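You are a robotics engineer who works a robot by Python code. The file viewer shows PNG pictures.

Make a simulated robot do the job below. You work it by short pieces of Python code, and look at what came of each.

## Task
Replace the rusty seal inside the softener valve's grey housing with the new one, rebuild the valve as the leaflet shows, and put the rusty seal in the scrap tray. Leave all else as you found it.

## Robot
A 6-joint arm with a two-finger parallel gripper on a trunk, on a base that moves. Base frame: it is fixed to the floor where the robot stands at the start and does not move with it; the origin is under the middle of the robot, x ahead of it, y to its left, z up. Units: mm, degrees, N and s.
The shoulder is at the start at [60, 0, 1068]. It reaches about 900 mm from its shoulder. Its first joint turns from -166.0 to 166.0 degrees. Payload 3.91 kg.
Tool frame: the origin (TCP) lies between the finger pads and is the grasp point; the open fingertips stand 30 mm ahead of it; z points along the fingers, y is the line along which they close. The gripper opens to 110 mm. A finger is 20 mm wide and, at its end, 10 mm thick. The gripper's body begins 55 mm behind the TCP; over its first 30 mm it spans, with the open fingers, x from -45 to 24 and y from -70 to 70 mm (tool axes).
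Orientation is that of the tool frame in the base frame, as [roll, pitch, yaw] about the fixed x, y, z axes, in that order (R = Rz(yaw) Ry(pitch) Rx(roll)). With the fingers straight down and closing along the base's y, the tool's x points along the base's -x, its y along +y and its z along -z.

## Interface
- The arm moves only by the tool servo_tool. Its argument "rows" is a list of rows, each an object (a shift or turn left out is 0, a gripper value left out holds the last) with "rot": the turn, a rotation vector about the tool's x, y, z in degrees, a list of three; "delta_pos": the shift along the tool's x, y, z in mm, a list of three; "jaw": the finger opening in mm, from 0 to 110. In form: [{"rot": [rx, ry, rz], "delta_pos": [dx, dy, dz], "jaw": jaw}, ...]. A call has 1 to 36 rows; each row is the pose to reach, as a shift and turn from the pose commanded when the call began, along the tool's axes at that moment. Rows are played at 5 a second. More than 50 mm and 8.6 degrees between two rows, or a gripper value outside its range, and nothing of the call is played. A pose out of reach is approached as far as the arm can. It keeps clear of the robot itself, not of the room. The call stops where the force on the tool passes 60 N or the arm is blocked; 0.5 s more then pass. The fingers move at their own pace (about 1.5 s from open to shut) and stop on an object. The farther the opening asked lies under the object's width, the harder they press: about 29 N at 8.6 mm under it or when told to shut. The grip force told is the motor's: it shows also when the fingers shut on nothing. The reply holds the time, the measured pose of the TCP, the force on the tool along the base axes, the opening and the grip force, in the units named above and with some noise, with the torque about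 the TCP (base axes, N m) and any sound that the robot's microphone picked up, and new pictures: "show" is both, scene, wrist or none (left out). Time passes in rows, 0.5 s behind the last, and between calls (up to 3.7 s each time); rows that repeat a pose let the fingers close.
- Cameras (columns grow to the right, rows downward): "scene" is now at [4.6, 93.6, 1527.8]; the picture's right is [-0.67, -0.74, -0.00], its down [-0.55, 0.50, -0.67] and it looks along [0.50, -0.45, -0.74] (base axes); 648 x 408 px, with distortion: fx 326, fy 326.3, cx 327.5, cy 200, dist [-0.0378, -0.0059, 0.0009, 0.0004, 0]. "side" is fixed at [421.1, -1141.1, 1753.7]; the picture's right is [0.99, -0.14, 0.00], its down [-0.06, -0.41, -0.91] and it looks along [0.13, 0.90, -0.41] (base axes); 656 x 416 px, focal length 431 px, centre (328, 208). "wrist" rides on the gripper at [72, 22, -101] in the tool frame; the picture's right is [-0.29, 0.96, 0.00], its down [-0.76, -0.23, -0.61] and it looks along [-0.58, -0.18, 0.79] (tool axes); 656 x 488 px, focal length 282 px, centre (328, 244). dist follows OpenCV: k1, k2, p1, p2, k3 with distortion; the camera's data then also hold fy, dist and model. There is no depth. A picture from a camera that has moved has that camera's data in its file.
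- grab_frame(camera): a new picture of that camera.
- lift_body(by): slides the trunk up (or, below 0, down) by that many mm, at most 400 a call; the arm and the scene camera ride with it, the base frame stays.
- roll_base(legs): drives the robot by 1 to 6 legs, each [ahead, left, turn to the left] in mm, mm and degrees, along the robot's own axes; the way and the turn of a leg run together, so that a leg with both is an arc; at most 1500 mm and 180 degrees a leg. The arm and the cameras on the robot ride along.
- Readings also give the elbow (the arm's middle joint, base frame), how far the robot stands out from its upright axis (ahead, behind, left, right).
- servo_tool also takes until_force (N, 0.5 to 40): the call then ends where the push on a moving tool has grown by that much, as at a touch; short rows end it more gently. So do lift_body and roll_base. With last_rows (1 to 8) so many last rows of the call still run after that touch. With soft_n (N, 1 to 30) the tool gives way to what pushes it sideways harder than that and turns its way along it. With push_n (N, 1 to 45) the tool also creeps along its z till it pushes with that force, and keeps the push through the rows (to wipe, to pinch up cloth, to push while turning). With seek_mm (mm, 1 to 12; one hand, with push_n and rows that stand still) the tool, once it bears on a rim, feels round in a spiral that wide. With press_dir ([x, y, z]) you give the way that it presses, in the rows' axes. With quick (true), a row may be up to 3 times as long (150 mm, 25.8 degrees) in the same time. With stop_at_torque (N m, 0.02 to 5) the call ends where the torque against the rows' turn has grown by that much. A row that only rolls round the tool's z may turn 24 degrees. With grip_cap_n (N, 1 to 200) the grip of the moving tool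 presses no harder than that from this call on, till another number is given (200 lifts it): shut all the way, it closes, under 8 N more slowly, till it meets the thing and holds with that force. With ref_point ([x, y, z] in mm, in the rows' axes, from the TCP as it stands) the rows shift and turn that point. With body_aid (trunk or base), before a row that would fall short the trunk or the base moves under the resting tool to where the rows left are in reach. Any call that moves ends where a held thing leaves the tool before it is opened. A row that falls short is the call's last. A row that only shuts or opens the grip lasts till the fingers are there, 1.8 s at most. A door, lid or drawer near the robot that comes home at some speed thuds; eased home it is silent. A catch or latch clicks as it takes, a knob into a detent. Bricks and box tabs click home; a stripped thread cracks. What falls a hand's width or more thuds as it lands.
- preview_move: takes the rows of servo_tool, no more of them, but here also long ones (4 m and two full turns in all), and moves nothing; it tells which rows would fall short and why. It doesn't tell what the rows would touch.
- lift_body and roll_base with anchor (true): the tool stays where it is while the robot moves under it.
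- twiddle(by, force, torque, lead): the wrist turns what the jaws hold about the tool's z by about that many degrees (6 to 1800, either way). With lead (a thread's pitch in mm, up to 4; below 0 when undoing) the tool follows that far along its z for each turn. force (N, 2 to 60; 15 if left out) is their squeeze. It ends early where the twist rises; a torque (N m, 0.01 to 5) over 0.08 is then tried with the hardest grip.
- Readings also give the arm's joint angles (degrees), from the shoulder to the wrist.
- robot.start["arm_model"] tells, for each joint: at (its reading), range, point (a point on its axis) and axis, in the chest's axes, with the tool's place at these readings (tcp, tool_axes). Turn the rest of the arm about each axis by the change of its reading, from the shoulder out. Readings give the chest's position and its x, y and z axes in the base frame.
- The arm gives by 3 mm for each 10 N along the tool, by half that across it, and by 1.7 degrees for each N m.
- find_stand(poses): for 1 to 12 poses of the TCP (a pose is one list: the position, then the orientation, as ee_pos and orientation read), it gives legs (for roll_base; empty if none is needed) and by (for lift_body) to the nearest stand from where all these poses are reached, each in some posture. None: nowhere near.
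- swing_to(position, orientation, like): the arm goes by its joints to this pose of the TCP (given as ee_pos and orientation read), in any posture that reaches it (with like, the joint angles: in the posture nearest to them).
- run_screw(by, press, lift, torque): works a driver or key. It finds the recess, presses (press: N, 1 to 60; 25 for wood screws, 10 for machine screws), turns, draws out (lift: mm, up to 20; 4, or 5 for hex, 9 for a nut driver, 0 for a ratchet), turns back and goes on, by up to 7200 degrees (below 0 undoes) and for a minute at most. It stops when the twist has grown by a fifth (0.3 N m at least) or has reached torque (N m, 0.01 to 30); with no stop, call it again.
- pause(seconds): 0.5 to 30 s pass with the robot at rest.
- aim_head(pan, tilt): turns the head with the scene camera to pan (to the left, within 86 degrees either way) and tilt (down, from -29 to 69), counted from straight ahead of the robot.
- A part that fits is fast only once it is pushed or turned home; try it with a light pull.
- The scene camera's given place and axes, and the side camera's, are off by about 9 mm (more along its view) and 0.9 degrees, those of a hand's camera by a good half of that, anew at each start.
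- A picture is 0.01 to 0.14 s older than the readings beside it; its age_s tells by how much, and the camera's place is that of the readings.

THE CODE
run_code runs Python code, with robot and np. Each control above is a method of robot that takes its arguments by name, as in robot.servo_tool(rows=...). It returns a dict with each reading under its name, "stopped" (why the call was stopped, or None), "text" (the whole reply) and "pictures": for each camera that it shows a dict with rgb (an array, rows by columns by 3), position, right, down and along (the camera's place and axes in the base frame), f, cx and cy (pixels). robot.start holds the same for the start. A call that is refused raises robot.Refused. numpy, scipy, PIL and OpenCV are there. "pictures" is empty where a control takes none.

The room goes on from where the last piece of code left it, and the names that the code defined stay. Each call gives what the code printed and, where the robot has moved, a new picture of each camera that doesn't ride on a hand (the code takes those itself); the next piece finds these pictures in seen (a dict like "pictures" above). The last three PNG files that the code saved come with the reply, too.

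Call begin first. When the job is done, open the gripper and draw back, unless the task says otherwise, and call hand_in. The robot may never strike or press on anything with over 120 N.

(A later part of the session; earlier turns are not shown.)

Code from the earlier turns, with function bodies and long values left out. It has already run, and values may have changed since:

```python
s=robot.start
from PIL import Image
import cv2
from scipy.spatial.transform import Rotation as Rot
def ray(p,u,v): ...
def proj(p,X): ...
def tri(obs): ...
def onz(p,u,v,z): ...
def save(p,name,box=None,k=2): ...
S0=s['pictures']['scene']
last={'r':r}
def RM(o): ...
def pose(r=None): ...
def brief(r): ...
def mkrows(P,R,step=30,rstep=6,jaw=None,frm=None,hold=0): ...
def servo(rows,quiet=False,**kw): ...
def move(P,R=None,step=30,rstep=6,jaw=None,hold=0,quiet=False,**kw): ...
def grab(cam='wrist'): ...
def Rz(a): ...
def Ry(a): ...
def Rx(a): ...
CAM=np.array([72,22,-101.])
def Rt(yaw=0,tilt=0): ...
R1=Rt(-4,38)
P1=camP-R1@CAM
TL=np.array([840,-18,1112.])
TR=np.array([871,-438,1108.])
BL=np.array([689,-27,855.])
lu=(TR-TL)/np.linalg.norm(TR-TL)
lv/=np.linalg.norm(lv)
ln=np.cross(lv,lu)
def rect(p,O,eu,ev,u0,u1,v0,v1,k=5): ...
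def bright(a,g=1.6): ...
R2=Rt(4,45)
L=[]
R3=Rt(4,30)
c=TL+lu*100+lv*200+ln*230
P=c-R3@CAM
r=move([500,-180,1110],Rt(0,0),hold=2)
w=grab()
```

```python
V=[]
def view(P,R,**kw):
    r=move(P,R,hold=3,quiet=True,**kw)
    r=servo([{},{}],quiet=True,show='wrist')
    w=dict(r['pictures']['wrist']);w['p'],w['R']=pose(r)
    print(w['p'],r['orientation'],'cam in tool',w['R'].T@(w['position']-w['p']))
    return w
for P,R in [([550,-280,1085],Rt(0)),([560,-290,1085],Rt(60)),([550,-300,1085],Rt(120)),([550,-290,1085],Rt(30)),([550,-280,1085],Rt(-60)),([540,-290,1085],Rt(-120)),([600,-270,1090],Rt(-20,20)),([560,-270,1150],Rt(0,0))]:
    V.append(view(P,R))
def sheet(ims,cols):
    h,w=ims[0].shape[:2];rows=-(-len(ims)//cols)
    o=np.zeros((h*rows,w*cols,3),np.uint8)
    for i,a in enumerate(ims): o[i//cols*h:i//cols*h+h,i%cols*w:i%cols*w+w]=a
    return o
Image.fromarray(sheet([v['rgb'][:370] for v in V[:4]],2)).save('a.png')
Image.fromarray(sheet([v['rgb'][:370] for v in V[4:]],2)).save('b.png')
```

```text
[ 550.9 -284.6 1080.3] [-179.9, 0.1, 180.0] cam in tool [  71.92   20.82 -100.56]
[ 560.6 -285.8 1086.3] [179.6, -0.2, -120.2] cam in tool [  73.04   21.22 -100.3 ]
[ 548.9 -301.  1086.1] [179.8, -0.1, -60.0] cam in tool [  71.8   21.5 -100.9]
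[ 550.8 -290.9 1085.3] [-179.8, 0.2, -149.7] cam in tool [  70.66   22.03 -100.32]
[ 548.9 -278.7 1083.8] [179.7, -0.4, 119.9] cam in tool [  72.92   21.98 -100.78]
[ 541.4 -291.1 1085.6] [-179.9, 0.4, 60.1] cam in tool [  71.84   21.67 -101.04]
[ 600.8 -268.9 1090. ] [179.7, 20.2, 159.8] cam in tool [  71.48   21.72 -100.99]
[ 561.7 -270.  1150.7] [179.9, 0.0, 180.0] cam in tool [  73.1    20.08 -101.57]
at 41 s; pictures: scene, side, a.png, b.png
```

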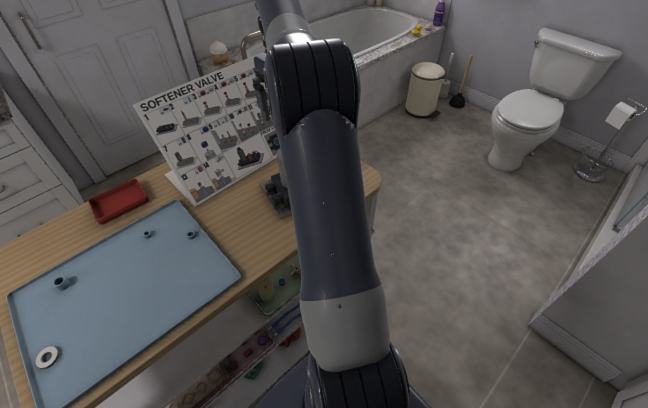

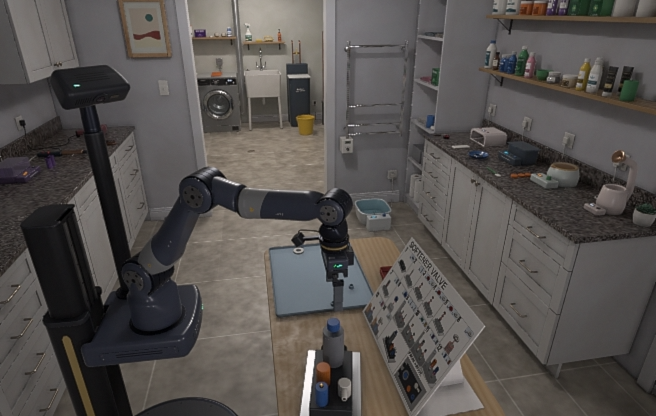

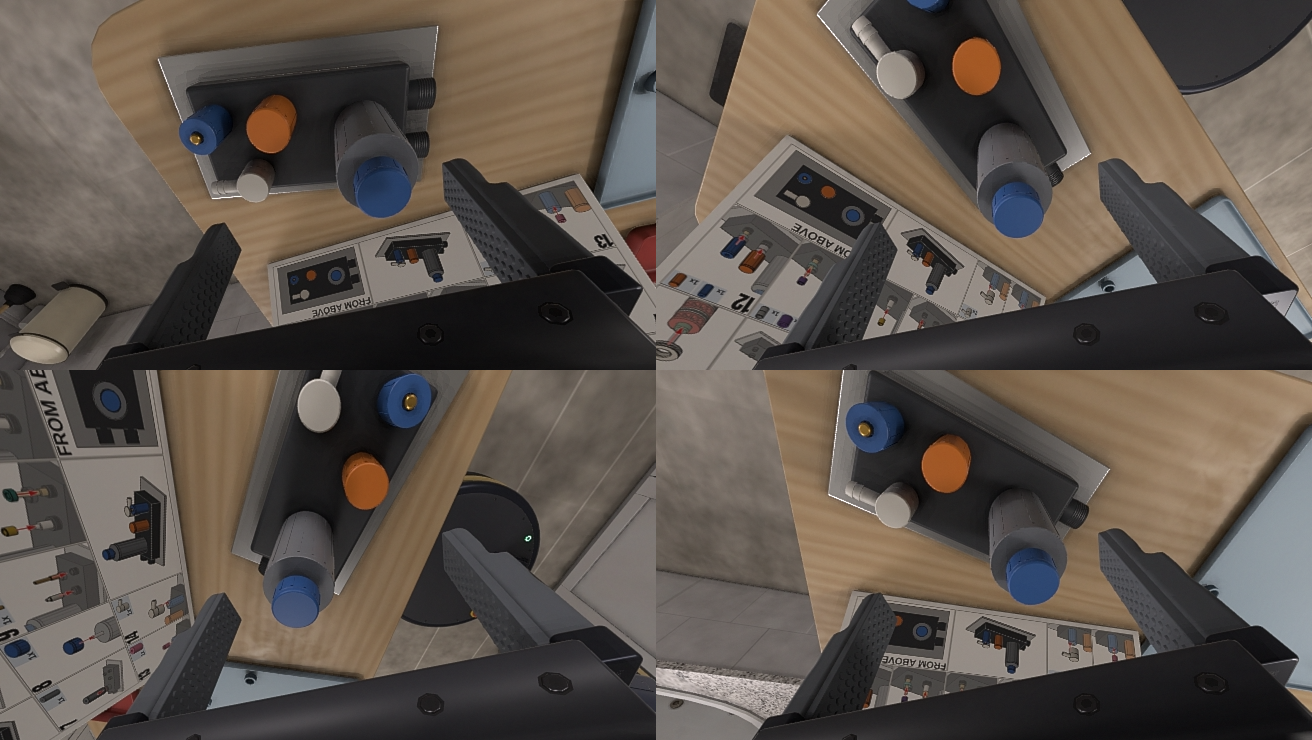

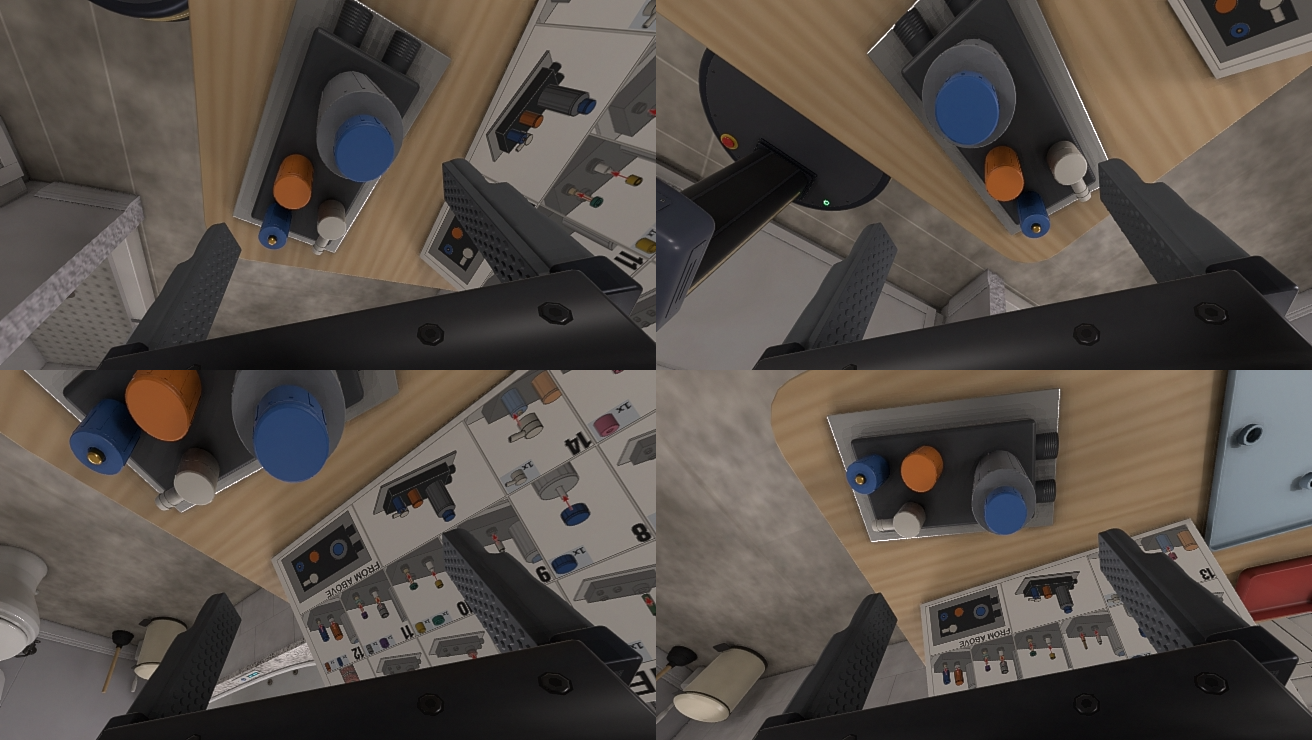

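```python
for i in range(6):
    r=servo([{}],quiet=True,show='wrist');w=r['pictures']['wrist']
    print(r['time'],r['ee_pos'],r['orientation'],w['position'],np.round(w['along']*1000,1),np.round(w['right']*1000,1),r['chest position'])
print(r['text'])
```

```text
41.5 [561.7, -270.0, 1150.7] [179.9, 0.0, 180.0] [ 488.5 -250.1 1252.3] [ 581.9 -175.3 -794.1] [290.8 956.7   1.9] [0.9, -1.0, 1067.7]
41.8 [561.7, -270.0, 1150.7] [179.9, 0.0, 180.0] [ 488.5 -250.1 1252.3] [ 582.  -175.3 -794.1] [290.8 956.7   1.9] [0.9, -1.0, 1067.7]
42.1 [561.7, -270.0, 1150.7] [179.9, 0.0, 180.0] [ 488.5 -250.1 1252.4] [ 582.  -175.3 -794. ] [290.8 956.7   1.9] [0.9, -1.0, 1067.7]
42.4 [561.7, -270.0, 1150.7] [179.9, 0.0, 180.0] [ 488.5 -250.1 1252.4] [ 582.  -175.3 -794. ] [290.8 956.7   1.9] [0.9, -1.0, 1067.7]
42.7 [561.7, -270.0, 1150.7] [179.9, 0.0, 180.0] [ 488.5 -250.1 1252.3] [ 582.  -175.3 -794. ] [290.8 956.7   1.9] [0.9, -1.0, 1067.7]
43.0 [561.7, -270.0, 1150.7] [179.9, 0.0, 180.0] [ 488.5 -250.1 1252.4] [ 582.  -175.3 -794. ] [290.8 956.7   1.9] [0.9, -1.0, 1067.7]
time: 43.0
ee_pos: [561.7, -270.0, 1150.7]
orientation: [179.9, 0.0, 180.0]
wrist_force: [0.3, 0.4, -0.9]
mean force: [-0.17, 0.18, -0.66]
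wrist_torque: [-0.02, -0.03, -0.03]
opening: 110.0
grip_force: 0.1
joint angles: [28.4, 44.0, 0.0, 39.9, 0.1, 95.9, -28.4]
elbow: [263.3, -107.4, 1349.1]
joints allow a turn about the tool's z of: [200.0, -140.0]
trunk travel left (down, up): [-508.0, 82.0]
robot x, y, heading: [2.3, -1.8, -0.3]
stands out: [614.0, 296.0, 296.0, 341.0]
chest position: [0.9, -1.0, 1067.7]
chest axes: [[1.0, 0.0, -0.0009], [0.0, 1.0, 0.0002], [0.0009, -0.0002, 1.0]]
head pan, tilt: [-42.2, 48.0]
at 43 s; pictures: scene, side
```

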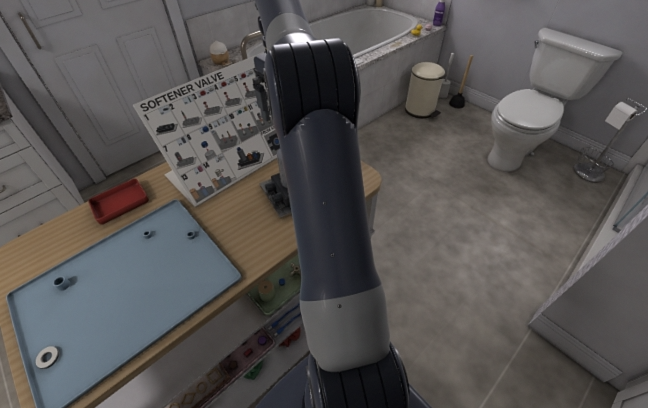

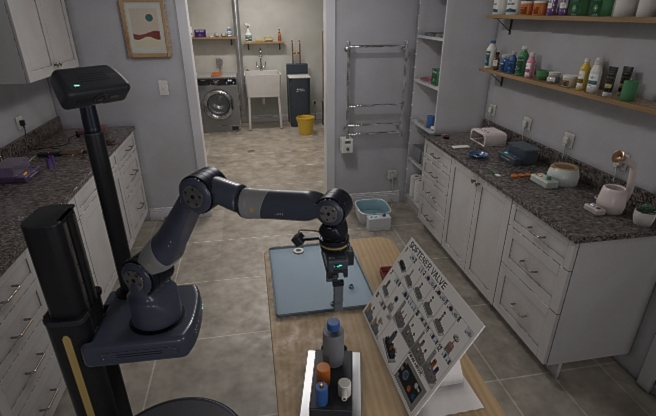

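```python
from scipy.optimize import least_squares
gm=np.full((488,656),255,np.uint8)
for poly in [[(0,488),(40,440),(100,345),(128,335),(165,262),(210,215),(232,215),(248,250),(215,335),(515,272),(470,235),(436,200),(436,152),(470,150),(515,180),(600,250),(656,280),(656,488)]]:
    cv2.fillPoly(gm,[np.array(poly,np.int32)],0)
gm[:3]=0;gm[:,:3]=0;gm[:,-3:]=0
AV=V+L
k=2
def rect2(p,img,O,eu,ev,u0,u1,v0,v1,k,interp=cv2.INTER_CUBIC):
    U,W=np.meshgrid(np.arange(u0,u1,1/k),np.arange(v0,v1,1/k))
    X=O+U.reshape(-1,1)*eu+W.reshape(-1,1)*ev
    q=proj(p,X).astype(np.float32)
    q[((X-p['position'])@p['along'])<10]=-100
    q=q.reshape(U.shape+(2,))
    return cv2.remap(img,q[...,0],q[...,1],interp)
RI=[cv2.GaussianBlur(cv2.cvtColor(rect2(p,p['rgb'],TL,lu,lv,-20,440,-20,320,k),cv2.COLOR_RGB2GRAY),(0,0),1.2) for p in AV]
RMk=[rect2(p,gm,TL,lu,lv,-20,440,-20,320,k,cv2.INTER_NEAREST) for p in AV]
tracks=[]
H=24;S=22
for u in range(25,400,18):
  for v in range(35,285,18):
    X=TL+u*lu+v*lv;x=(u+20)*k;y=(v+20)*k
    ok=[i for i in range(len(AV)) if RMk[i][y-H-6:y+H+7,x-H-6:x+H+7].min()>0]
    if len(ok)<2: continue
    def res(i):
        q=proj(AV[i],[X,X+lu,X+lv]);return np.linalg.svd(q[1:]-q[0])[1][-1]
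    ok=[i for i in ok if res(i)>0.55]
    if len(ok)<2: continue
    ref=max(ok,key=res);T=RI[ref][y-H:y+H+1,x-H:x+H+1]
    gx,gy=np.gradient(T.astype(float));ev=np.linalg.eigvalsh([[(gx*gx).mean(),(gx*gy).mean()],[(gx*gy).mean(),(gy*gy).mean()]])
    if ev[0]<3: continue
    tr={ref:proj(AV[ref],X)[0]}
    for i in ok:
        if i==ref: continue
        m=cv2.matchTemplate(RI[i][y-H-S:y+H+S+1,x-H-S:x+H+S+1],T,cv2.TM_CCOEFF_NORMED)
        _,mx,_,(a,b)=cv2.minMaxLoc(m)
        if mx<0.85 or a in(0,2*S) or b in (0,2*S): continue
        da=0.5*(m[b,a-1]-m[b,a+1])/(m[b,a-1]-2*m[b,a]+m[b,a+1]);db=0.5*(m[b-1,a]-m[b+1,a])/(m[b-1,a]-2*m[b,a]+m[b+1,a])
        tr[i]=proj(AV[i],X+lu*(a+da-S)/k+lv*(b+db-S)/k)[0]
    if len(tr)>=2: tracks.append((X,tr))
print(len(tracks),[sum(i in t for _,t in tracks) for i in range(len(AV))])
# brass tip centroid + others
seeds={0:(196,139),2:(410,32),3:(208,59),4:(272,240),5:(381,228),6:(95,86),7:(203,110)}
ims=[]
for i,(a,b) in seeds.items():
    ims.append(cv2.resize(V[i]['rgb'][b-15:b+16,a-15:a+16],None,fx=10,fy=10,interpolation=cv2.INTER_CUBIC))
Image.fromarray(sheet(ims,4)).save('a.png')
```

```text
186 [33, 53, 74, 40, 24, 2, 111, 64, 47, 67, 79, 80, 38]
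at 43 s; pictures: a.png
```

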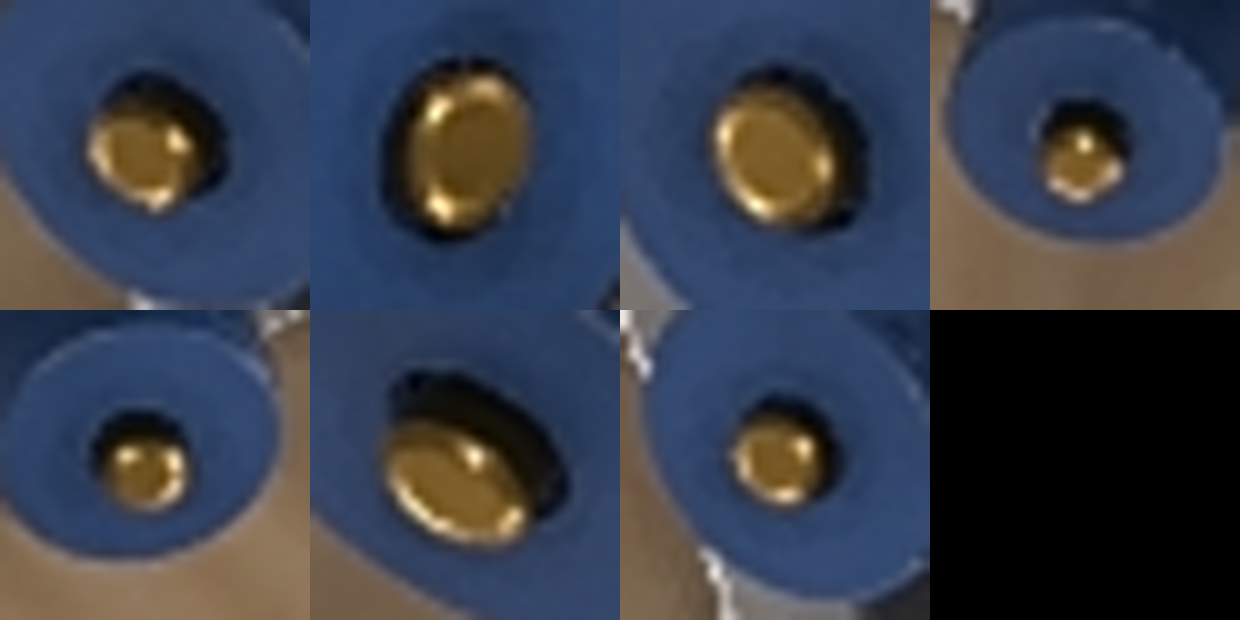

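```python
cen={0:(140,155),2:(468-310,148),3:(775-620,152),4:(1081-930,166),5:(143,473-310),6:(457-310,487-310),7:(777-620,460-310)}
brass={i:np.array([seeds[i][0]-15+(cen[i][0]+.5)/10-.5,seeds[i][1]-15+(cen[i][1]+.5)/10-.5]) for i in seeds}
def camR(p):
    M=np.stack([p['right'],p['down'],p['along']],1);u_,_,vt=np.linalg.svd(M);return u_@vt
RC0=np.mean([v['R'].T@camR(v) for v in V],0);u_,_,vt=np.linalg.svd(RC0);RC0=u_@vt
TC0=np.mean([v['R'].T@(v['position']-v['p']) for v in V],0)
print(RC0,TC0)
def corr(p,x,mode='cam'):
    if mode=='ee' and 'p' in p: Rc=p['R']@RC0;c=p['p']+p['R']@TC0
    else: Rc=camR(p);c=np.array(p['position'])
    c=c+Rc@x[:3];Rc=Rc@Rot.from_rotvec(x[3:6],degrees=True).as_matrix()
    q=dict(p);q.update(position=c,right=Rc[:,0],down=Rc[:,1],along=Rc[:,2],cx=p['cx']-0.5,cy=p['cy']-0.5)
    if len(x)>6: q['f']=p['f']*(1+x[6]/100)
    return q
def triq(cs,tr):
    A=np.zeros((3,3));b=np.zeros(3)
    for i,q in tr.items():
        o,d=ray(cs[i],*q);M=np.eye(3)-np.outer(d,d);A+=M;b+=M@o
    return np.linalg.solve(A,b)
def resid(x,mode,use,detail=False):
    cs=[corr(p,x,mode) for p in AV];out=[];per={}
    for X,tr in [(None,brass)]*6+tracks:
        tr={i:q for i,q in tr.items() if i in use}
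        if len(tr)<3: continue
        Y=triq(cs,tr)
        for i,q in tr.items():
            e=proj(cs[i],Y)[0]-q;out.extend(e);per.setdefault(i,[]).append(e)
    if detail: return {i:np.round(np.mean(e,0),2).tolist() for i,e in sorted(per.items())}
    return np.array(out)
for mode,use in [('cam',range(13)),('cam',range(8)),('ee',range(8))]:
    so=least_squares(resid,np.zeros(6),args=(mode,use),loss='soft_l1',f_scale=0.7)
    print(mode,len(use),so.x,'rms',np.sqrt((so.fun**2).mean()),'before',np.sqrt((resid(np.zeros(6),mode,use)**2).mean()))
    print(resid(so.x,mode,use,True)); print('brass',triq([corr(p,so.x,mode) for p in AV],brass))
    if len(use)==13: XC=so.x
```

```text
[[-0.29 -0.76 -0.58]
 [ 0.96 -0.23 -0.18]
 [ 0.   -0.61  0.79]] [  72.1    21.38 -100.81]
cam 13 [-0.51 -2.28  4.46  0.13 -0.11 -0.22] rms 0.46162395713159 before 1.3424393903485345
{0: [-0.11, 0.16], 1: [-0.17, 0.2], 2: [-0.14, -0.25], 3: [0.54, -0.6], 4: [-0.43, 0.91], 5: [-1.21, -0.35], 6: [-0.19, -0.06], 7: [0.43, 0.22], 8: [0.55, -0.59], 9: [0.06, 1.25], 10: [-0.29, -0.43], 11: [0.23, 0.1], 12: [-0.16, -0.09]}
brass [ 515.01 -384.6   951.2 ]
cam 8 [-0.74 -1.58  4.26  0.12  0.04 -0.45] rms 0.4290639594962265 before 0.9148463446059397
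{0: [-0.17, 0.21], 1: [-0.27, 0.19], 2: [-0.22, -0.33], 3: [0.5, -0.59], 4: [-0.4, 0.92], 5: [-0.99, -0.48], 6: [-0.07, 0.05], 7: [0.35, 0.05]}
brass [ 515.71 -384.14  953.41]
ee 8 [-0.91 -2.57  4.4   0.23  0.13 -0.61] rms 0.4865655784033412 before 1.1327069870774504
{0: [0.03, -0.17], 1: [0.31, -0.45], 2: [-0.36, -0.07], 3: [1.09, -0.12], 4: [0.26, 0.18], 5: [-0.35, 0.0], 6: [0.08, 0.02], 7: [-0.64, 0.46]}
brass [ 515.14 -385.82  949.18]
at 43 s; pictures: none, as the robot has not moved
```

```python
XC=np.array([-0.7,-2.2,4.4,0.15,0.0,-0.35])
def toolcam(x=None):
    p=dict(position=TC0,right=RC0[:,0],down=RC0[:,1],along=RC0[:,2],f=V[0]['f'],cx=328.,cy=244.)
    return corr(p,XC if x is None else x)
FI={}
r=move([560,-100,1120],Rt(0),hold=2)
for j in (110,60,36,0):
    r=servo([{'jaw':j}]*3,quiet=True,show='wrist');FI[j]=(r['opening'],r['pictures']['wrist']['rgb']);print(r['opening'],r['grip_force'])
def drawpts(img,box,k,pts=(),lines=(),g=1.0):
    a=cv2.resize(bright(img,g)[box[1]:box[3],box[0]:box[2]],None,fx=k,fy=k,interpolation=cv2.INTER_CUBIC)
    f=lambda q:((np.array(q)-box[:2]+.5)*k-.5)
    for q in pts: cv2.circle(a,tuple(np.round(f(q)).astype(int).tolist()),2,(255,0,0),-1)
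    for l in lines: cv2.polylines(a,[np.round(f(l)*16).astype(np.int32)],False,(0,255,0),1,cv2.LINE_AA,4)
    return a
tc=toolcam();ims=[]
for j,(op,img) in FI.items():
    lines=[]
    for sg in(-1,1):
        y=sg*op/2
        lines.append(proj(tc,[[10,y,0],[10,y,30],[-10,y,30],[-10,y,0]]))
        lines.append(proj(tc,[[10,y,30],[10,y+sg*10,30]]))
    ims.append(drawpts(img,(190,140,510,330),3,lines=lines,g=1.8))
Image.fromarray(sheet(ims[:2],1)).save('a.png');Image.fromarray(sheet(ims[2:],1)).save('b.png')
r=servo([{'jaw':110}]*2,quiet=True)
```

```text
t 45.4 pos [558.4, -104.1, 1118.5] ori [-180.0, 0.0, 180.0] F [0.0, 1.0, 0.2] T [-0.01, 0.03, 0.03] open 110.0 grip 0.0 stop None
    ['mean force: [-0.1, 0.16, -0.07]', "joints allow a turn about the tool's z of: [180.0, -160.0]"]
110.0 0.1
59.5 0.1
35.9 0.1
0.0 22.6
at 52 s; pictures: scene, side, a.png, b.png
```

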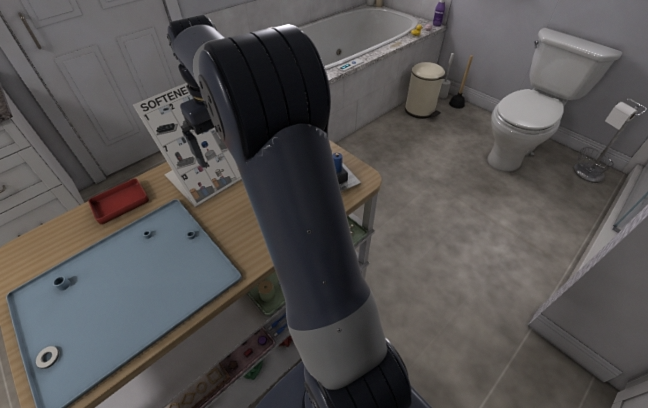

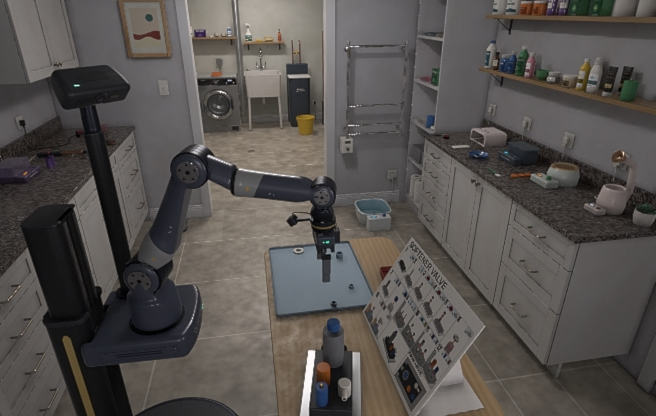

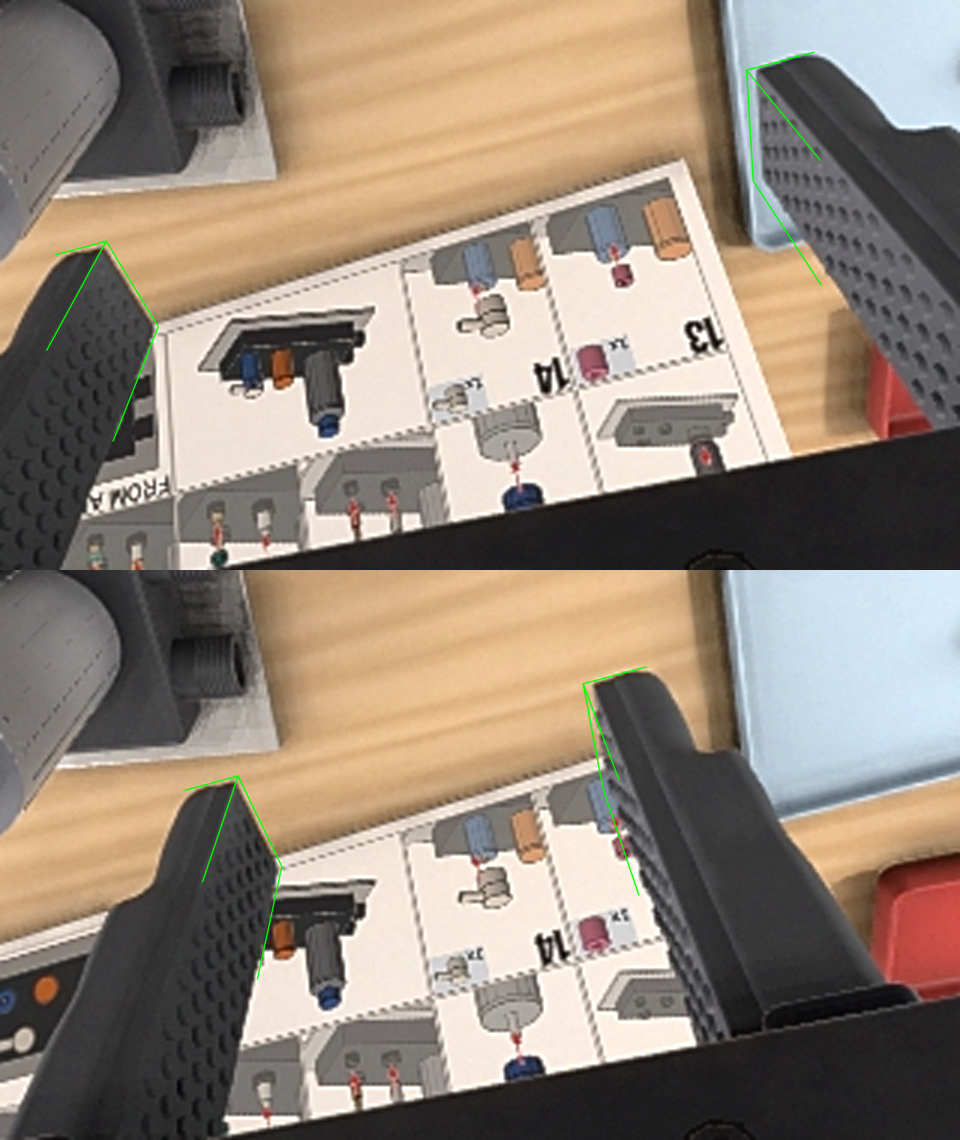

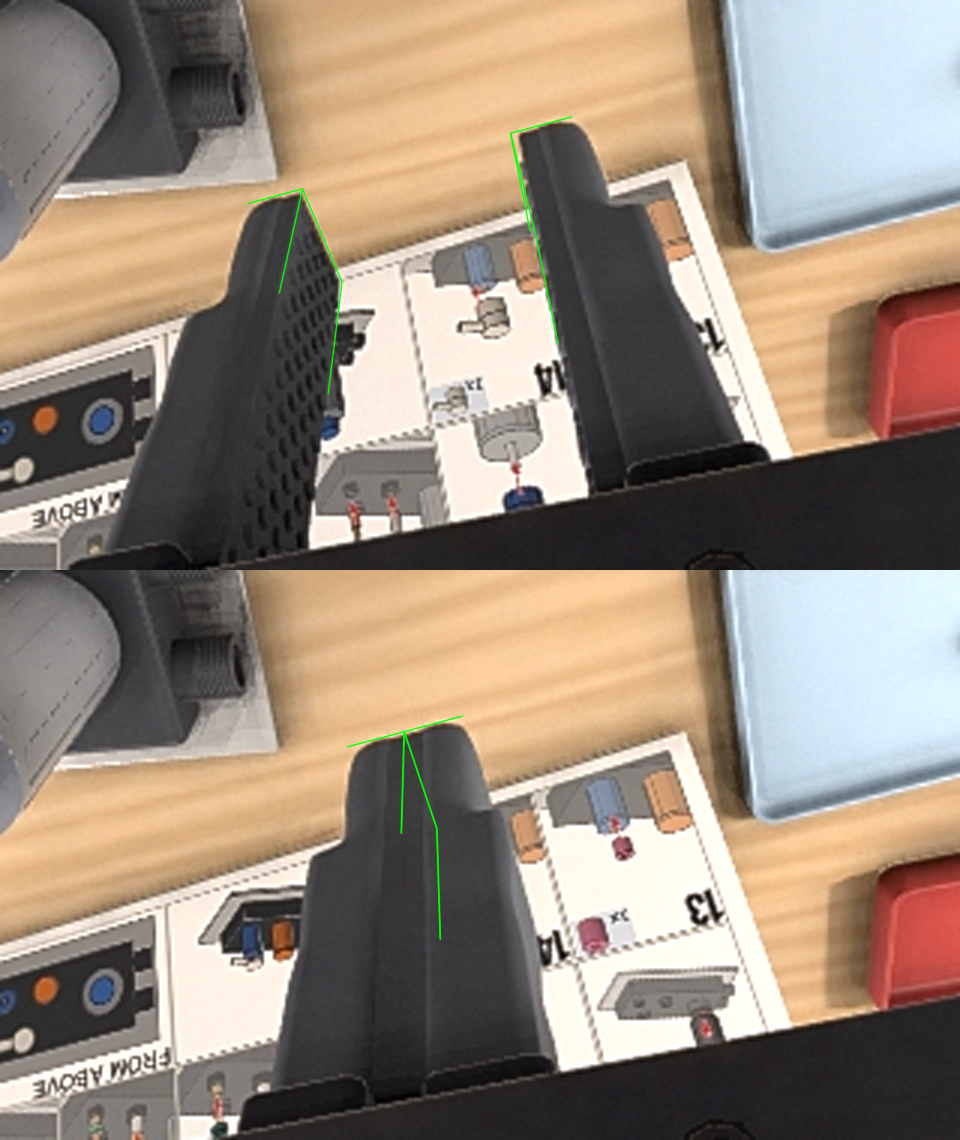

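```python
def fused(w):
    Rc=camR(w);Rt_c=Rc@RC0.T;p_c=w['position']-Rt_c@TC0
    if 'p' in w:
        Rm=Rot.from_matrix([Rt_c,w['R']]).mean().as_matrix();pm=(p_c+w['p'])/2
    else: Rm,pm=Rt_c,p_c
    Rc=Rm@RC0
    q=dict(w);q.update(position=pm+Rm@TC0,right=Rc[:,0],down=Rc[:,1],along=Rc[:,2]);q.pop('p',None)
    q=corr(q,XC);q['tp']=pm;q['tR']=Rm
    return q
VF=[fused(v) for v in V]
def circ(c,r,n=90,a0=0,a1=360):
    t=np.radians(np.linspace(a0,a1,n));return np.array(c,float)+r*np.stack([np.cos(t),np.sin(t),0*t],1)
from scipy.ndimage import map_coordinates,gaussian_filter1d
def edges(p,c,r,a0=0,a1=360,n=60,w=4,thr=4,mask=None):
    X=circ(c,r,n,a0,a1);q=proj(p,X);t=np.radians(np.linspace(a0,a1,n))
    tg=proj(p,X+0.1*np.stack([-np.sin(t),np.cos(t),0*t],1))-q;tg/=np.linalg.norm(tg,axis=1)[:,None]
    nm=np.stack([tg[:,1],-tg[:,0]],1);s_=np.arange(-w-1,w+1.01,0.25);out=[]
    img=p['rgb'].astype(float)
    for a,b in zip(q,nm):
        if not(5<a[0]<650 and 5<a[1]<480): continue
        if mask is not None and mask[int(a[1]),int(a[0])]==0: continue
        pts=a+s_[:,None]*b
        pr=np.stack([map_coordinates(img[...,k],[pts[:,1],pts[:,0]],order=1) for k in range(3)],1)
        g=np.linalg.norm(gaussian_filter1d(pr,2.5,axis=0,order=1),axis=1)*4
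        i=4+np.argmax(g[4:-4])
        if g[i]>thr and 4<i<len(g)-5: out.append(pts[i])
    return np.array(out).reshape(-1,2)
def rays(p,q):
    d=((q[:,0]-p['cx'])/p['f'])[:,None]*p['right']+((q[:,1]-p['cy'])/p['f'])[:,None]*p['down']+p['along'];return d
def onzs(p,q,z):
    d=rays(p,q);return p['position']+d*((z-p['position'][2])/d[:,2])[:,None]
def far(p,c,half=80):
    a=np.degrees(np.arctan2(c[1]-p['position'][1],c[0]-p['position'][0]));return a-half,a+half
def fitcirc(ps,c,r,half=85,ws=(6,3,2),fixz=False,fixr=False,near=False,thr=4):
    x=np.array([*c,r],float)
    free=[0,1]+([] if fixz else [2])+([] if fixr else [3])
    for w in ws:
        E=[]
        for p in ps:
            a0,a1=far(p,x,half)
            if near: a0+=180;a1+=180
            E.append(edges(p,x[:3],x[3],a0,a1,w=w,thr=thr))
        def f(y):
            z=x.copy();z[free]=y
            return np.concatenate([np.linalg.norm(onzs(p,e,z[2])[:,:2]-z[:2],axis=1)-z[3] for p,e in zip(ps,E) if len(e)])
        so=least_squares(f,x[free],loss='cauchy',f_scale=0.4);x[free]=so.x
    return x,float(np.median(np.abs(so.fun))),len(so.fun)
c0,e=tri([(VF[0],382,193),(VF[1],362,214),(VF[2],295,237),(VF[4],364,152),(VF[5],310,112)]);print(c0,e)
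capx,e,n=fitcirc(VF,c0,15);print(capx,e,n)
for v in VF: print(fitcirc([v],capx[:3],capx[3],fixz=True,ws=(3,2)))
hx,e,n=fitcirc([VF[i] for i in(0,1,2,3,4,5,6,7)],[*capx[:2],capx[2]-22],25,half=120);print(hx,e,n)
ims=[]
for v in VF:
    q=proj(v,capx[:3])[0].astype(int);b=(q[0]-60,max(0,q[1]-80),q[0]+60,max(0,q[1]-80)+120)
    ims.append(drawpts(v['rgb'],b,3,lines=[proj(v,circ(capx[:3],capx[3])),proj(v,circ(hx[:3],hx[3]))],g=1.5))
Image.fromarray(sheet(ims,4)).save('a.png')
```

```text
[ 562.87 -255.45 1023.02] [0.9, 1.3, 0.2, 1.2, 1.0]
[ 562.85 -255.07 1025.22   16.52] 0.31937067836382127 451
(array([ 563.43, -255.31, 1025.22,   16.24]), 0.14260997860991687, 58)
(array([ 562.3 , -254.75, 1025.22,   16.45]), 0.01684261512621532, 60)
(array([ 562.53, -254.9 , 1025.22,   16.39]), 0.03578080147758378, 60)
(array([ 563.87, -255.83, 1025.22,   16.29]), 0.03980353452779539, 60)
(array([ 562.94, -254.78, 1025.22,   16.44]), 0.1984361072719132, 55)
(array([ 563.66, -256.57, 1025.22,   16.54]), 0.06915490444454342, 60)
(array([ 563.23, -254.79, 1025.22,   16.48]), 0.09037901054530906, 59)
(array([ 562.45, -255.02, 1025.22,   16.73]), 0.1876686670672214, 58)
[ 562.79 -255.11  997.     27.72] 0.41959170144016156 330
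at 52 s; pictures: a.png
```

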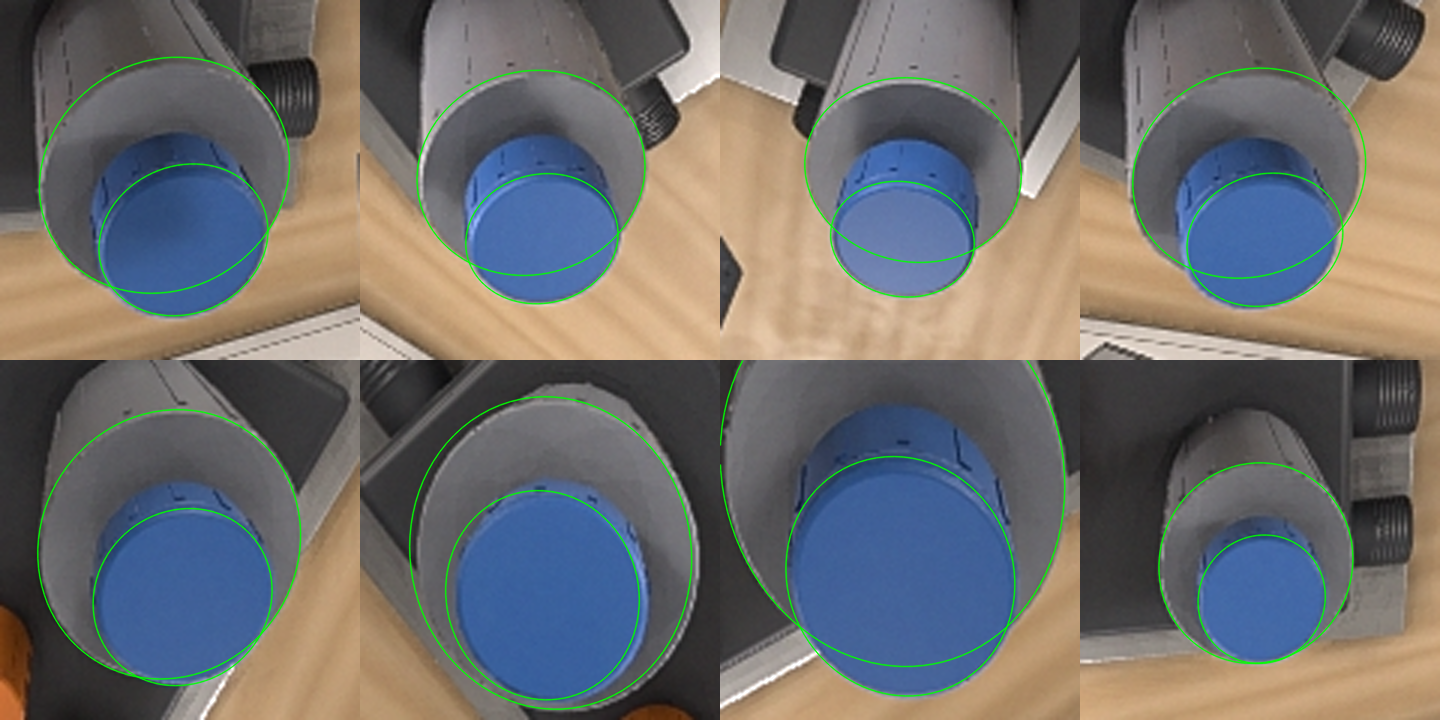

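```python
AX=np.array([562.85,-255.1])
def goto(P,R=None,tol=0.6,n=3,**kw):
    r=move(P,R,hold=2,quiet=True,**kw)
    for i in range(n):
        if r['stopped']: break
        p,Rm=pose()
        if R is None: R=Rm
        if np.linalg.norm(p-P)<tol: break
        r=move(P,R,hold=2,quiet=True)
    return r
Rs=Rt(-30,55)
Ps=np.array([480,-225,1030.])
r=move([450,-150,1100],Rt(-20,30),quiet=True)
print(robot.preview_move(rows=mkrows(Ps,Rs))['text'])
w=view(Ps,Rs);SV0=fused(w);print(last['r']['joint angles'])
save(np.ascontiguousarray(bright(w['rgb'],1.3)[::-1,::-1]),'a.png',box=(150,150,550,488),k=3)
r=move([450,-120,1100],Rt(0,20),quiet=True)
M=[]
for P,R in [([560,100,1080],Rt(0,0)),([540,330,1020],Rt(0,0))]:
    M.append(fused(view(P,R)))
Image.fromarray(sheet([v['rgb'] for v in M],2)).save('b.png')
```

```text
would fall short: row 4, 5 (row 4: the arm can't take that pose from this posture; short by 9.0 mm and 2.0 degrees; another posture of the arm reaches the last pose; with body_aid the robot looks for a place from which the rows are in reach)
[ 472.3 -201.9 1051.3] [-179.9, 48.0, 153.1] cam in tool [  72.44   20.6  -102.46]
[25.9, 15.3, 0.0, 114.5, -18.5, 2.5, 19.2]
[ 561.5   94.6 1077.4] [180.0, 0.0, -179.9] cam in tool [  71.46   22.52 -101.1 ]
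[ 537.6  332.9 1020. ] [180.0, 0.0, -179.9] cam in tool [  71.56   22.42 -102.2 ]
at 65 s; pictures: scene, side, a.png, b.png
```

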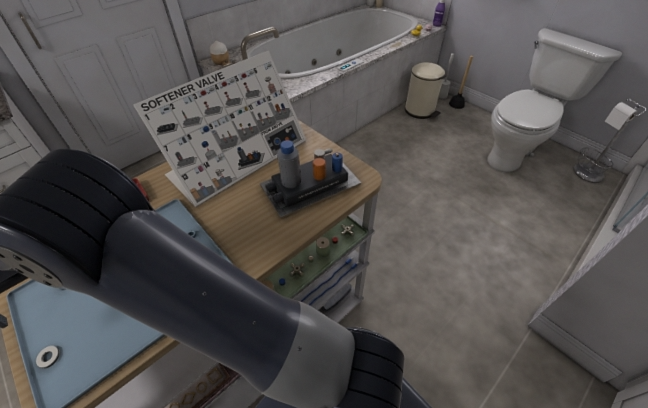

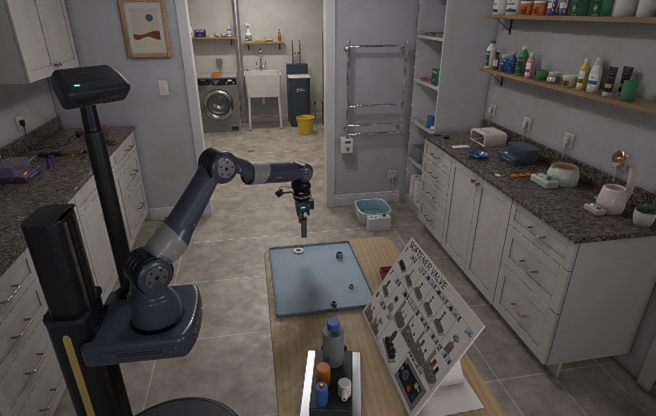

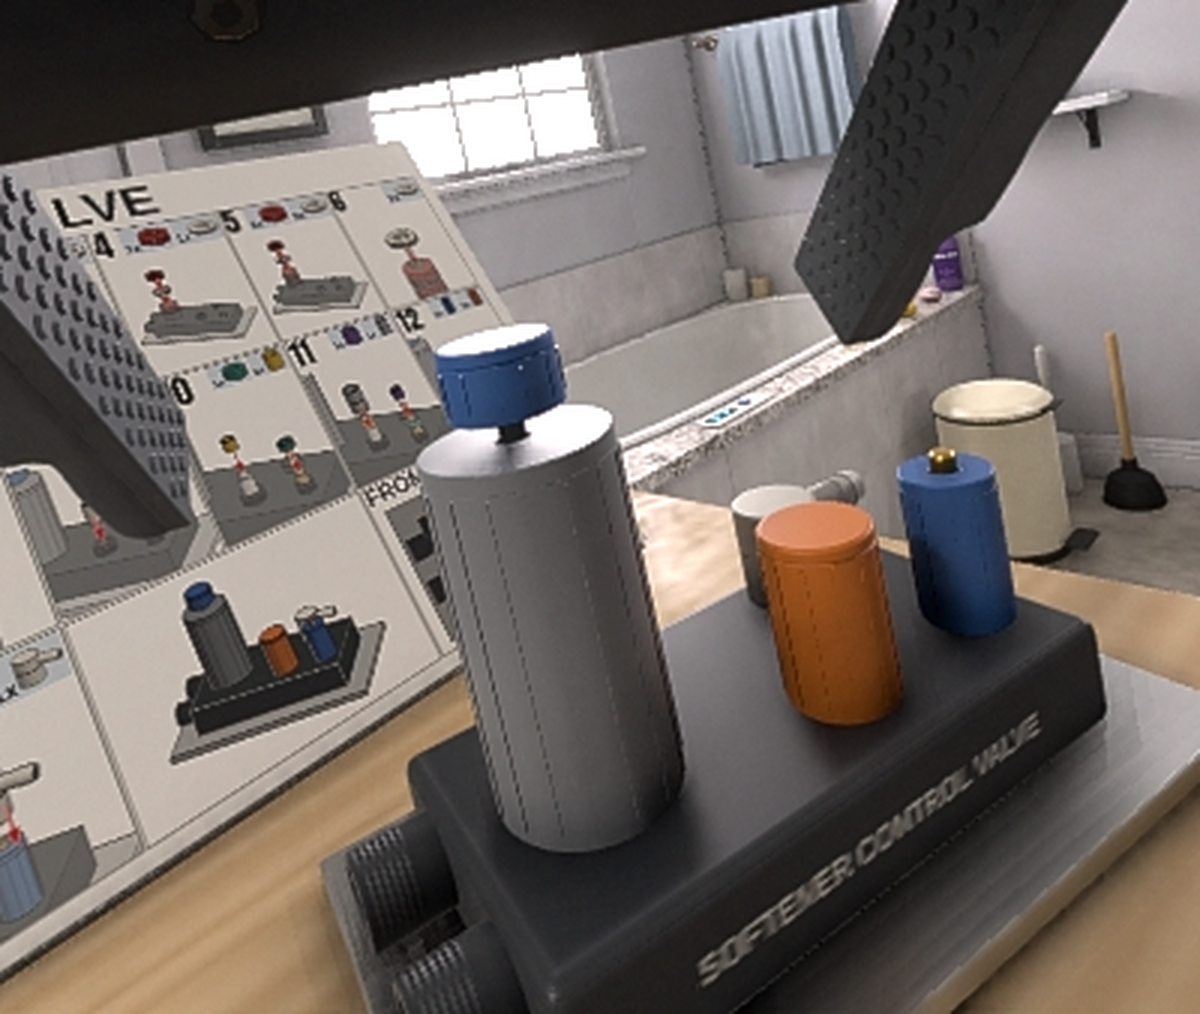

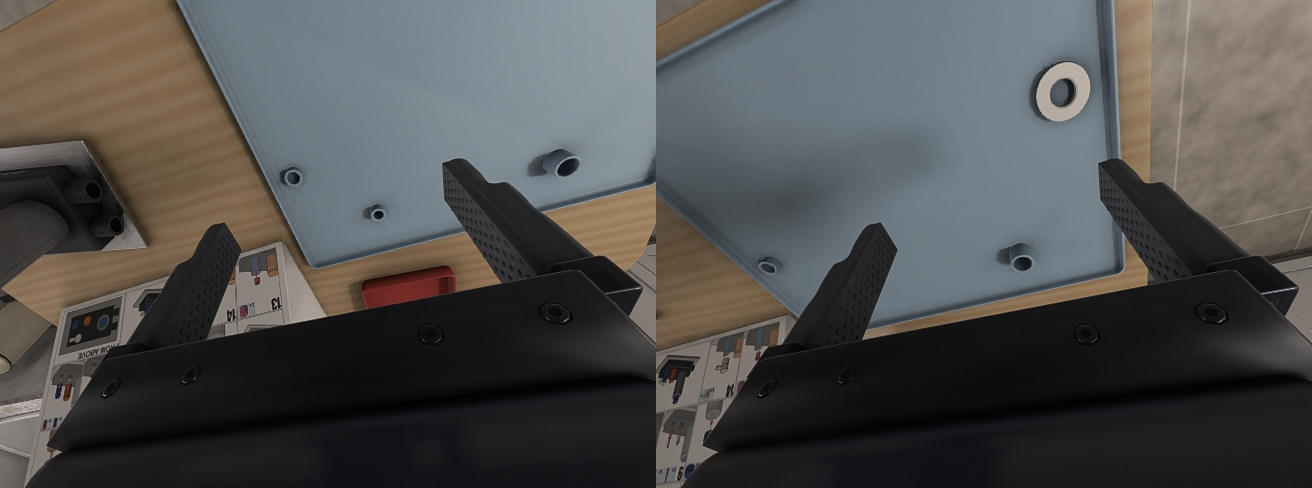

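```python
for P,R in [([530,370,950],Rt(0,0)),([520,375,950],Rt(90,0)),([520,375,950],Rt(-50,0))]:
    M.append(fused(view(P,R)))
print(tri([(M[0],564,165),(M[1],1022-656,263)]),tri([(M[0],377,213),(M[1],767-656,265)]))
Image.fromarray(sheet([v['rgb'][:370] for v in M[1:]],2)).save('a.png')
r=move([530,250,930],Rt(0),hold=3,jaw=40)
r=goto([530,250,905],Rt(0));brief(r)
rows=[{'delta_pos':[0,0,1.0*i]} for i in range(1,36)]
r=servo(rows,until_force=3,show='wrist')
r=servo([{},{},{}])
```

```text
[533.4 370.6 948.2] [180.0, 0.0, -179.9] cam in tool [  71.06   21.62 -100.9 ]
[519.7 375.4 953.2] [180.0, -0.2, -90.3] cam in tool [ 72.26  20.82 -99.95]
[519.5 375.6 949.1] [179.9, -0.4, 130.2] cam in tool [  70.8    22.75 -101.27]
(array([682.89, 334.17, 870.31]), [2.4, 2.4]) (array([597.23, 121.25, 947.56]), [31.0, 31.0])
t 79.4 pos [529.9, 247.9, 929.6] ori [-179.9, 0.2, 179.6] F [0.0, -0.5, -0.4] T [0.02, 0.01, 0.02] open 40.6 grip 0.1 stop None
    ['mean force: [-0.25, -0.48, -0.11]', "joints allow a turn about the tool's z of: [140.0, -200.0]"]
t 82.3 pos [530.5, 249.5, 906.2] ori [-179.8, 0.3, 179.7] F [0.3, -0.2, -0.3] T [0.0, -0.01, -0.01] open 40.6 grip 0.0 stop None
    ['mean force: [-0.08, 0.04, -0.01]', "joints allow a turn about the tool's z of: [140.0, -200.0]"]
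t 87.7 pos [530.8, 249.3, 883.6] ori [-179.8, 0.2, 179.7] F [-0.1, 0.1, 1.3] T [-0.01, 0.03, -0.01] open 40.6 grip 0.1 stop stopped in row 24: the force on the tool changed by as much as was asked; the commanded pose now lies on the row's line, as far along as the tool got
    ["joints allow a turn about the tool's z of: [140.0, -200.0]", "stopped in row 24: the force on the tool changed by as much as was asked; the commanded pose now lies on the row's line, as far along as the tool got"]
t 88.3 pos [530.8, 249.3, 883.6] ori [-179.8, 0.3, 179.7] F [0.1, 1.2, -0.3] T [0.01, 0.01, 0.01] open 40.6 grip 0.1 stop None
    ['mean force: [0.15, 0.14, 0.09]', "joints allow a turn about the tool's z of: [140.0, -200.0]"]
at 88 s; pictures: scene, side, a.png
```

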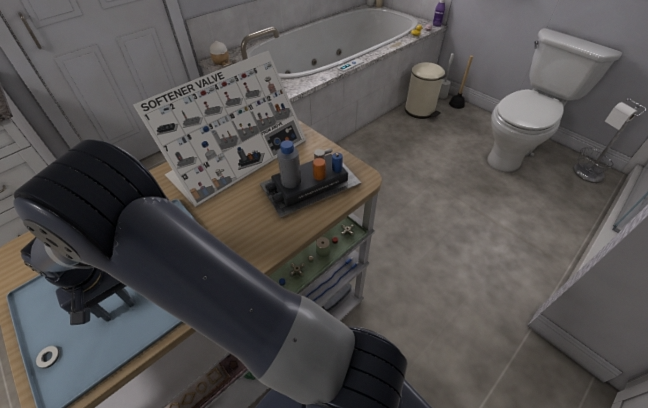

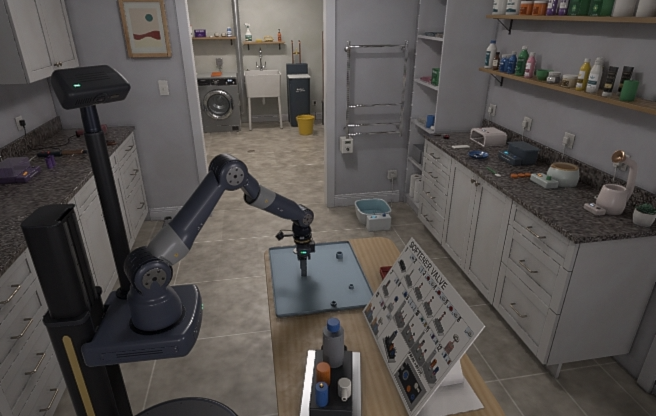

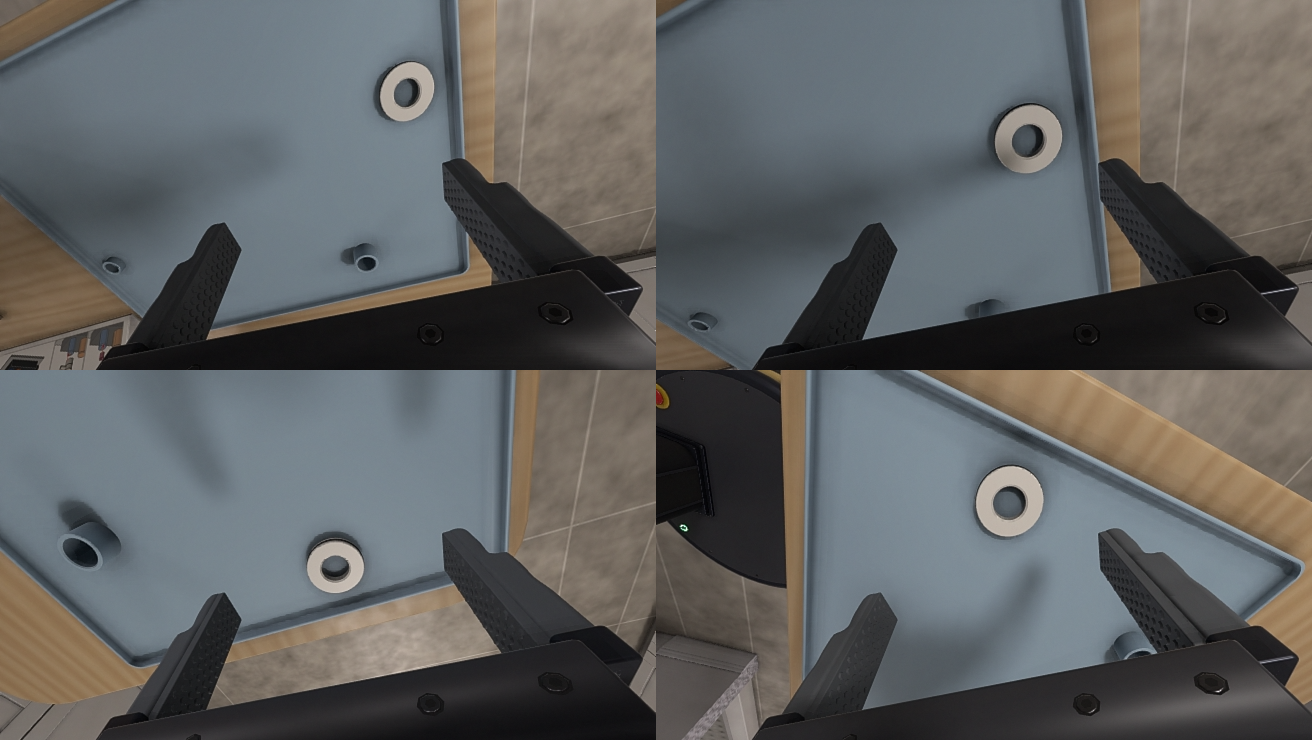

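```python
r=move([530,250,960],Rt(0),hold=2,quiet=True)
c0,e=tri([(M[1],407,92),(M[2],372,141),(M[3],335,198),(M[4],353,132)]);print(c0,e)
nx,e,n=fitcirc(M[1:],c0,21,half=179);print(nx,e,n)
ni,e,n=fitcirc(M[1:],nx[:3],10,half=179,ws=(3,2));print(ni,e,n)
ims=[]
for v in M[1:]:
    print(fitcirc([v],nx[:3],nx[3],half=179,fixz=True,ws=(3,2)))
    q=proj(v,nx[:3])[0].astype(int);b=(q[0]-50,q[1]-50,q[0]+50,q[1]+50)
    ims.append(drawpts(v['rgb'],b,6,lines=[proj(v,circ(nx[:3],nx[3])),proj(v,circ(ni[:3],ni[3])),proj(v,circ([*nx[:2],853.5],nx[3]))],g=1.3))
Image.fromarray(sheet(ims,2)).save('a.png')
for n,uv in [('tray',[(90,201),(137,178),(148,201),(101,222)])]:
    print([onz(S0,*q,870) for q in uv])
print([onz(M[0],*q,868) for q in [(362,283),(452,264),(456,290)]])
```

```text
[524.32 402.25 860.05] [1.4, 1.1, 0.9, 0.6]
[525.11 401.59 860.64  21.44] 0.22870565842668 216
[525.05 401.58 860.28  10.42] 0.23735742142657834 217
(array([523.86, 402.7 , 860.64,  21.42]), 0.03207808059373818, 60)
(array([525.24, 401.47, 860.64,  21.44]), 0.02352180132019477, 60)
(array([523.7 , 401.41, 860.64,  21.42]), 0.17479444864162552, 60)
(array([525.25, 401.69, 860.64,  21.4 ]), 0.021224914134251094, 60)
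[array([883.04, 185.96, 870.  ]), array([883.19,  51.83, 870.  ]), array([771.  ,  62.94, 870.  ]), array([783.61, 185.88, 870.  ])]
[array([800.73,  77.21, 868.  ]), array([799.29, 209.85, 868.  ]), array([856.74, 214.34, 868.  ])]
at 89 s; pictures: scene, side, a.png
```

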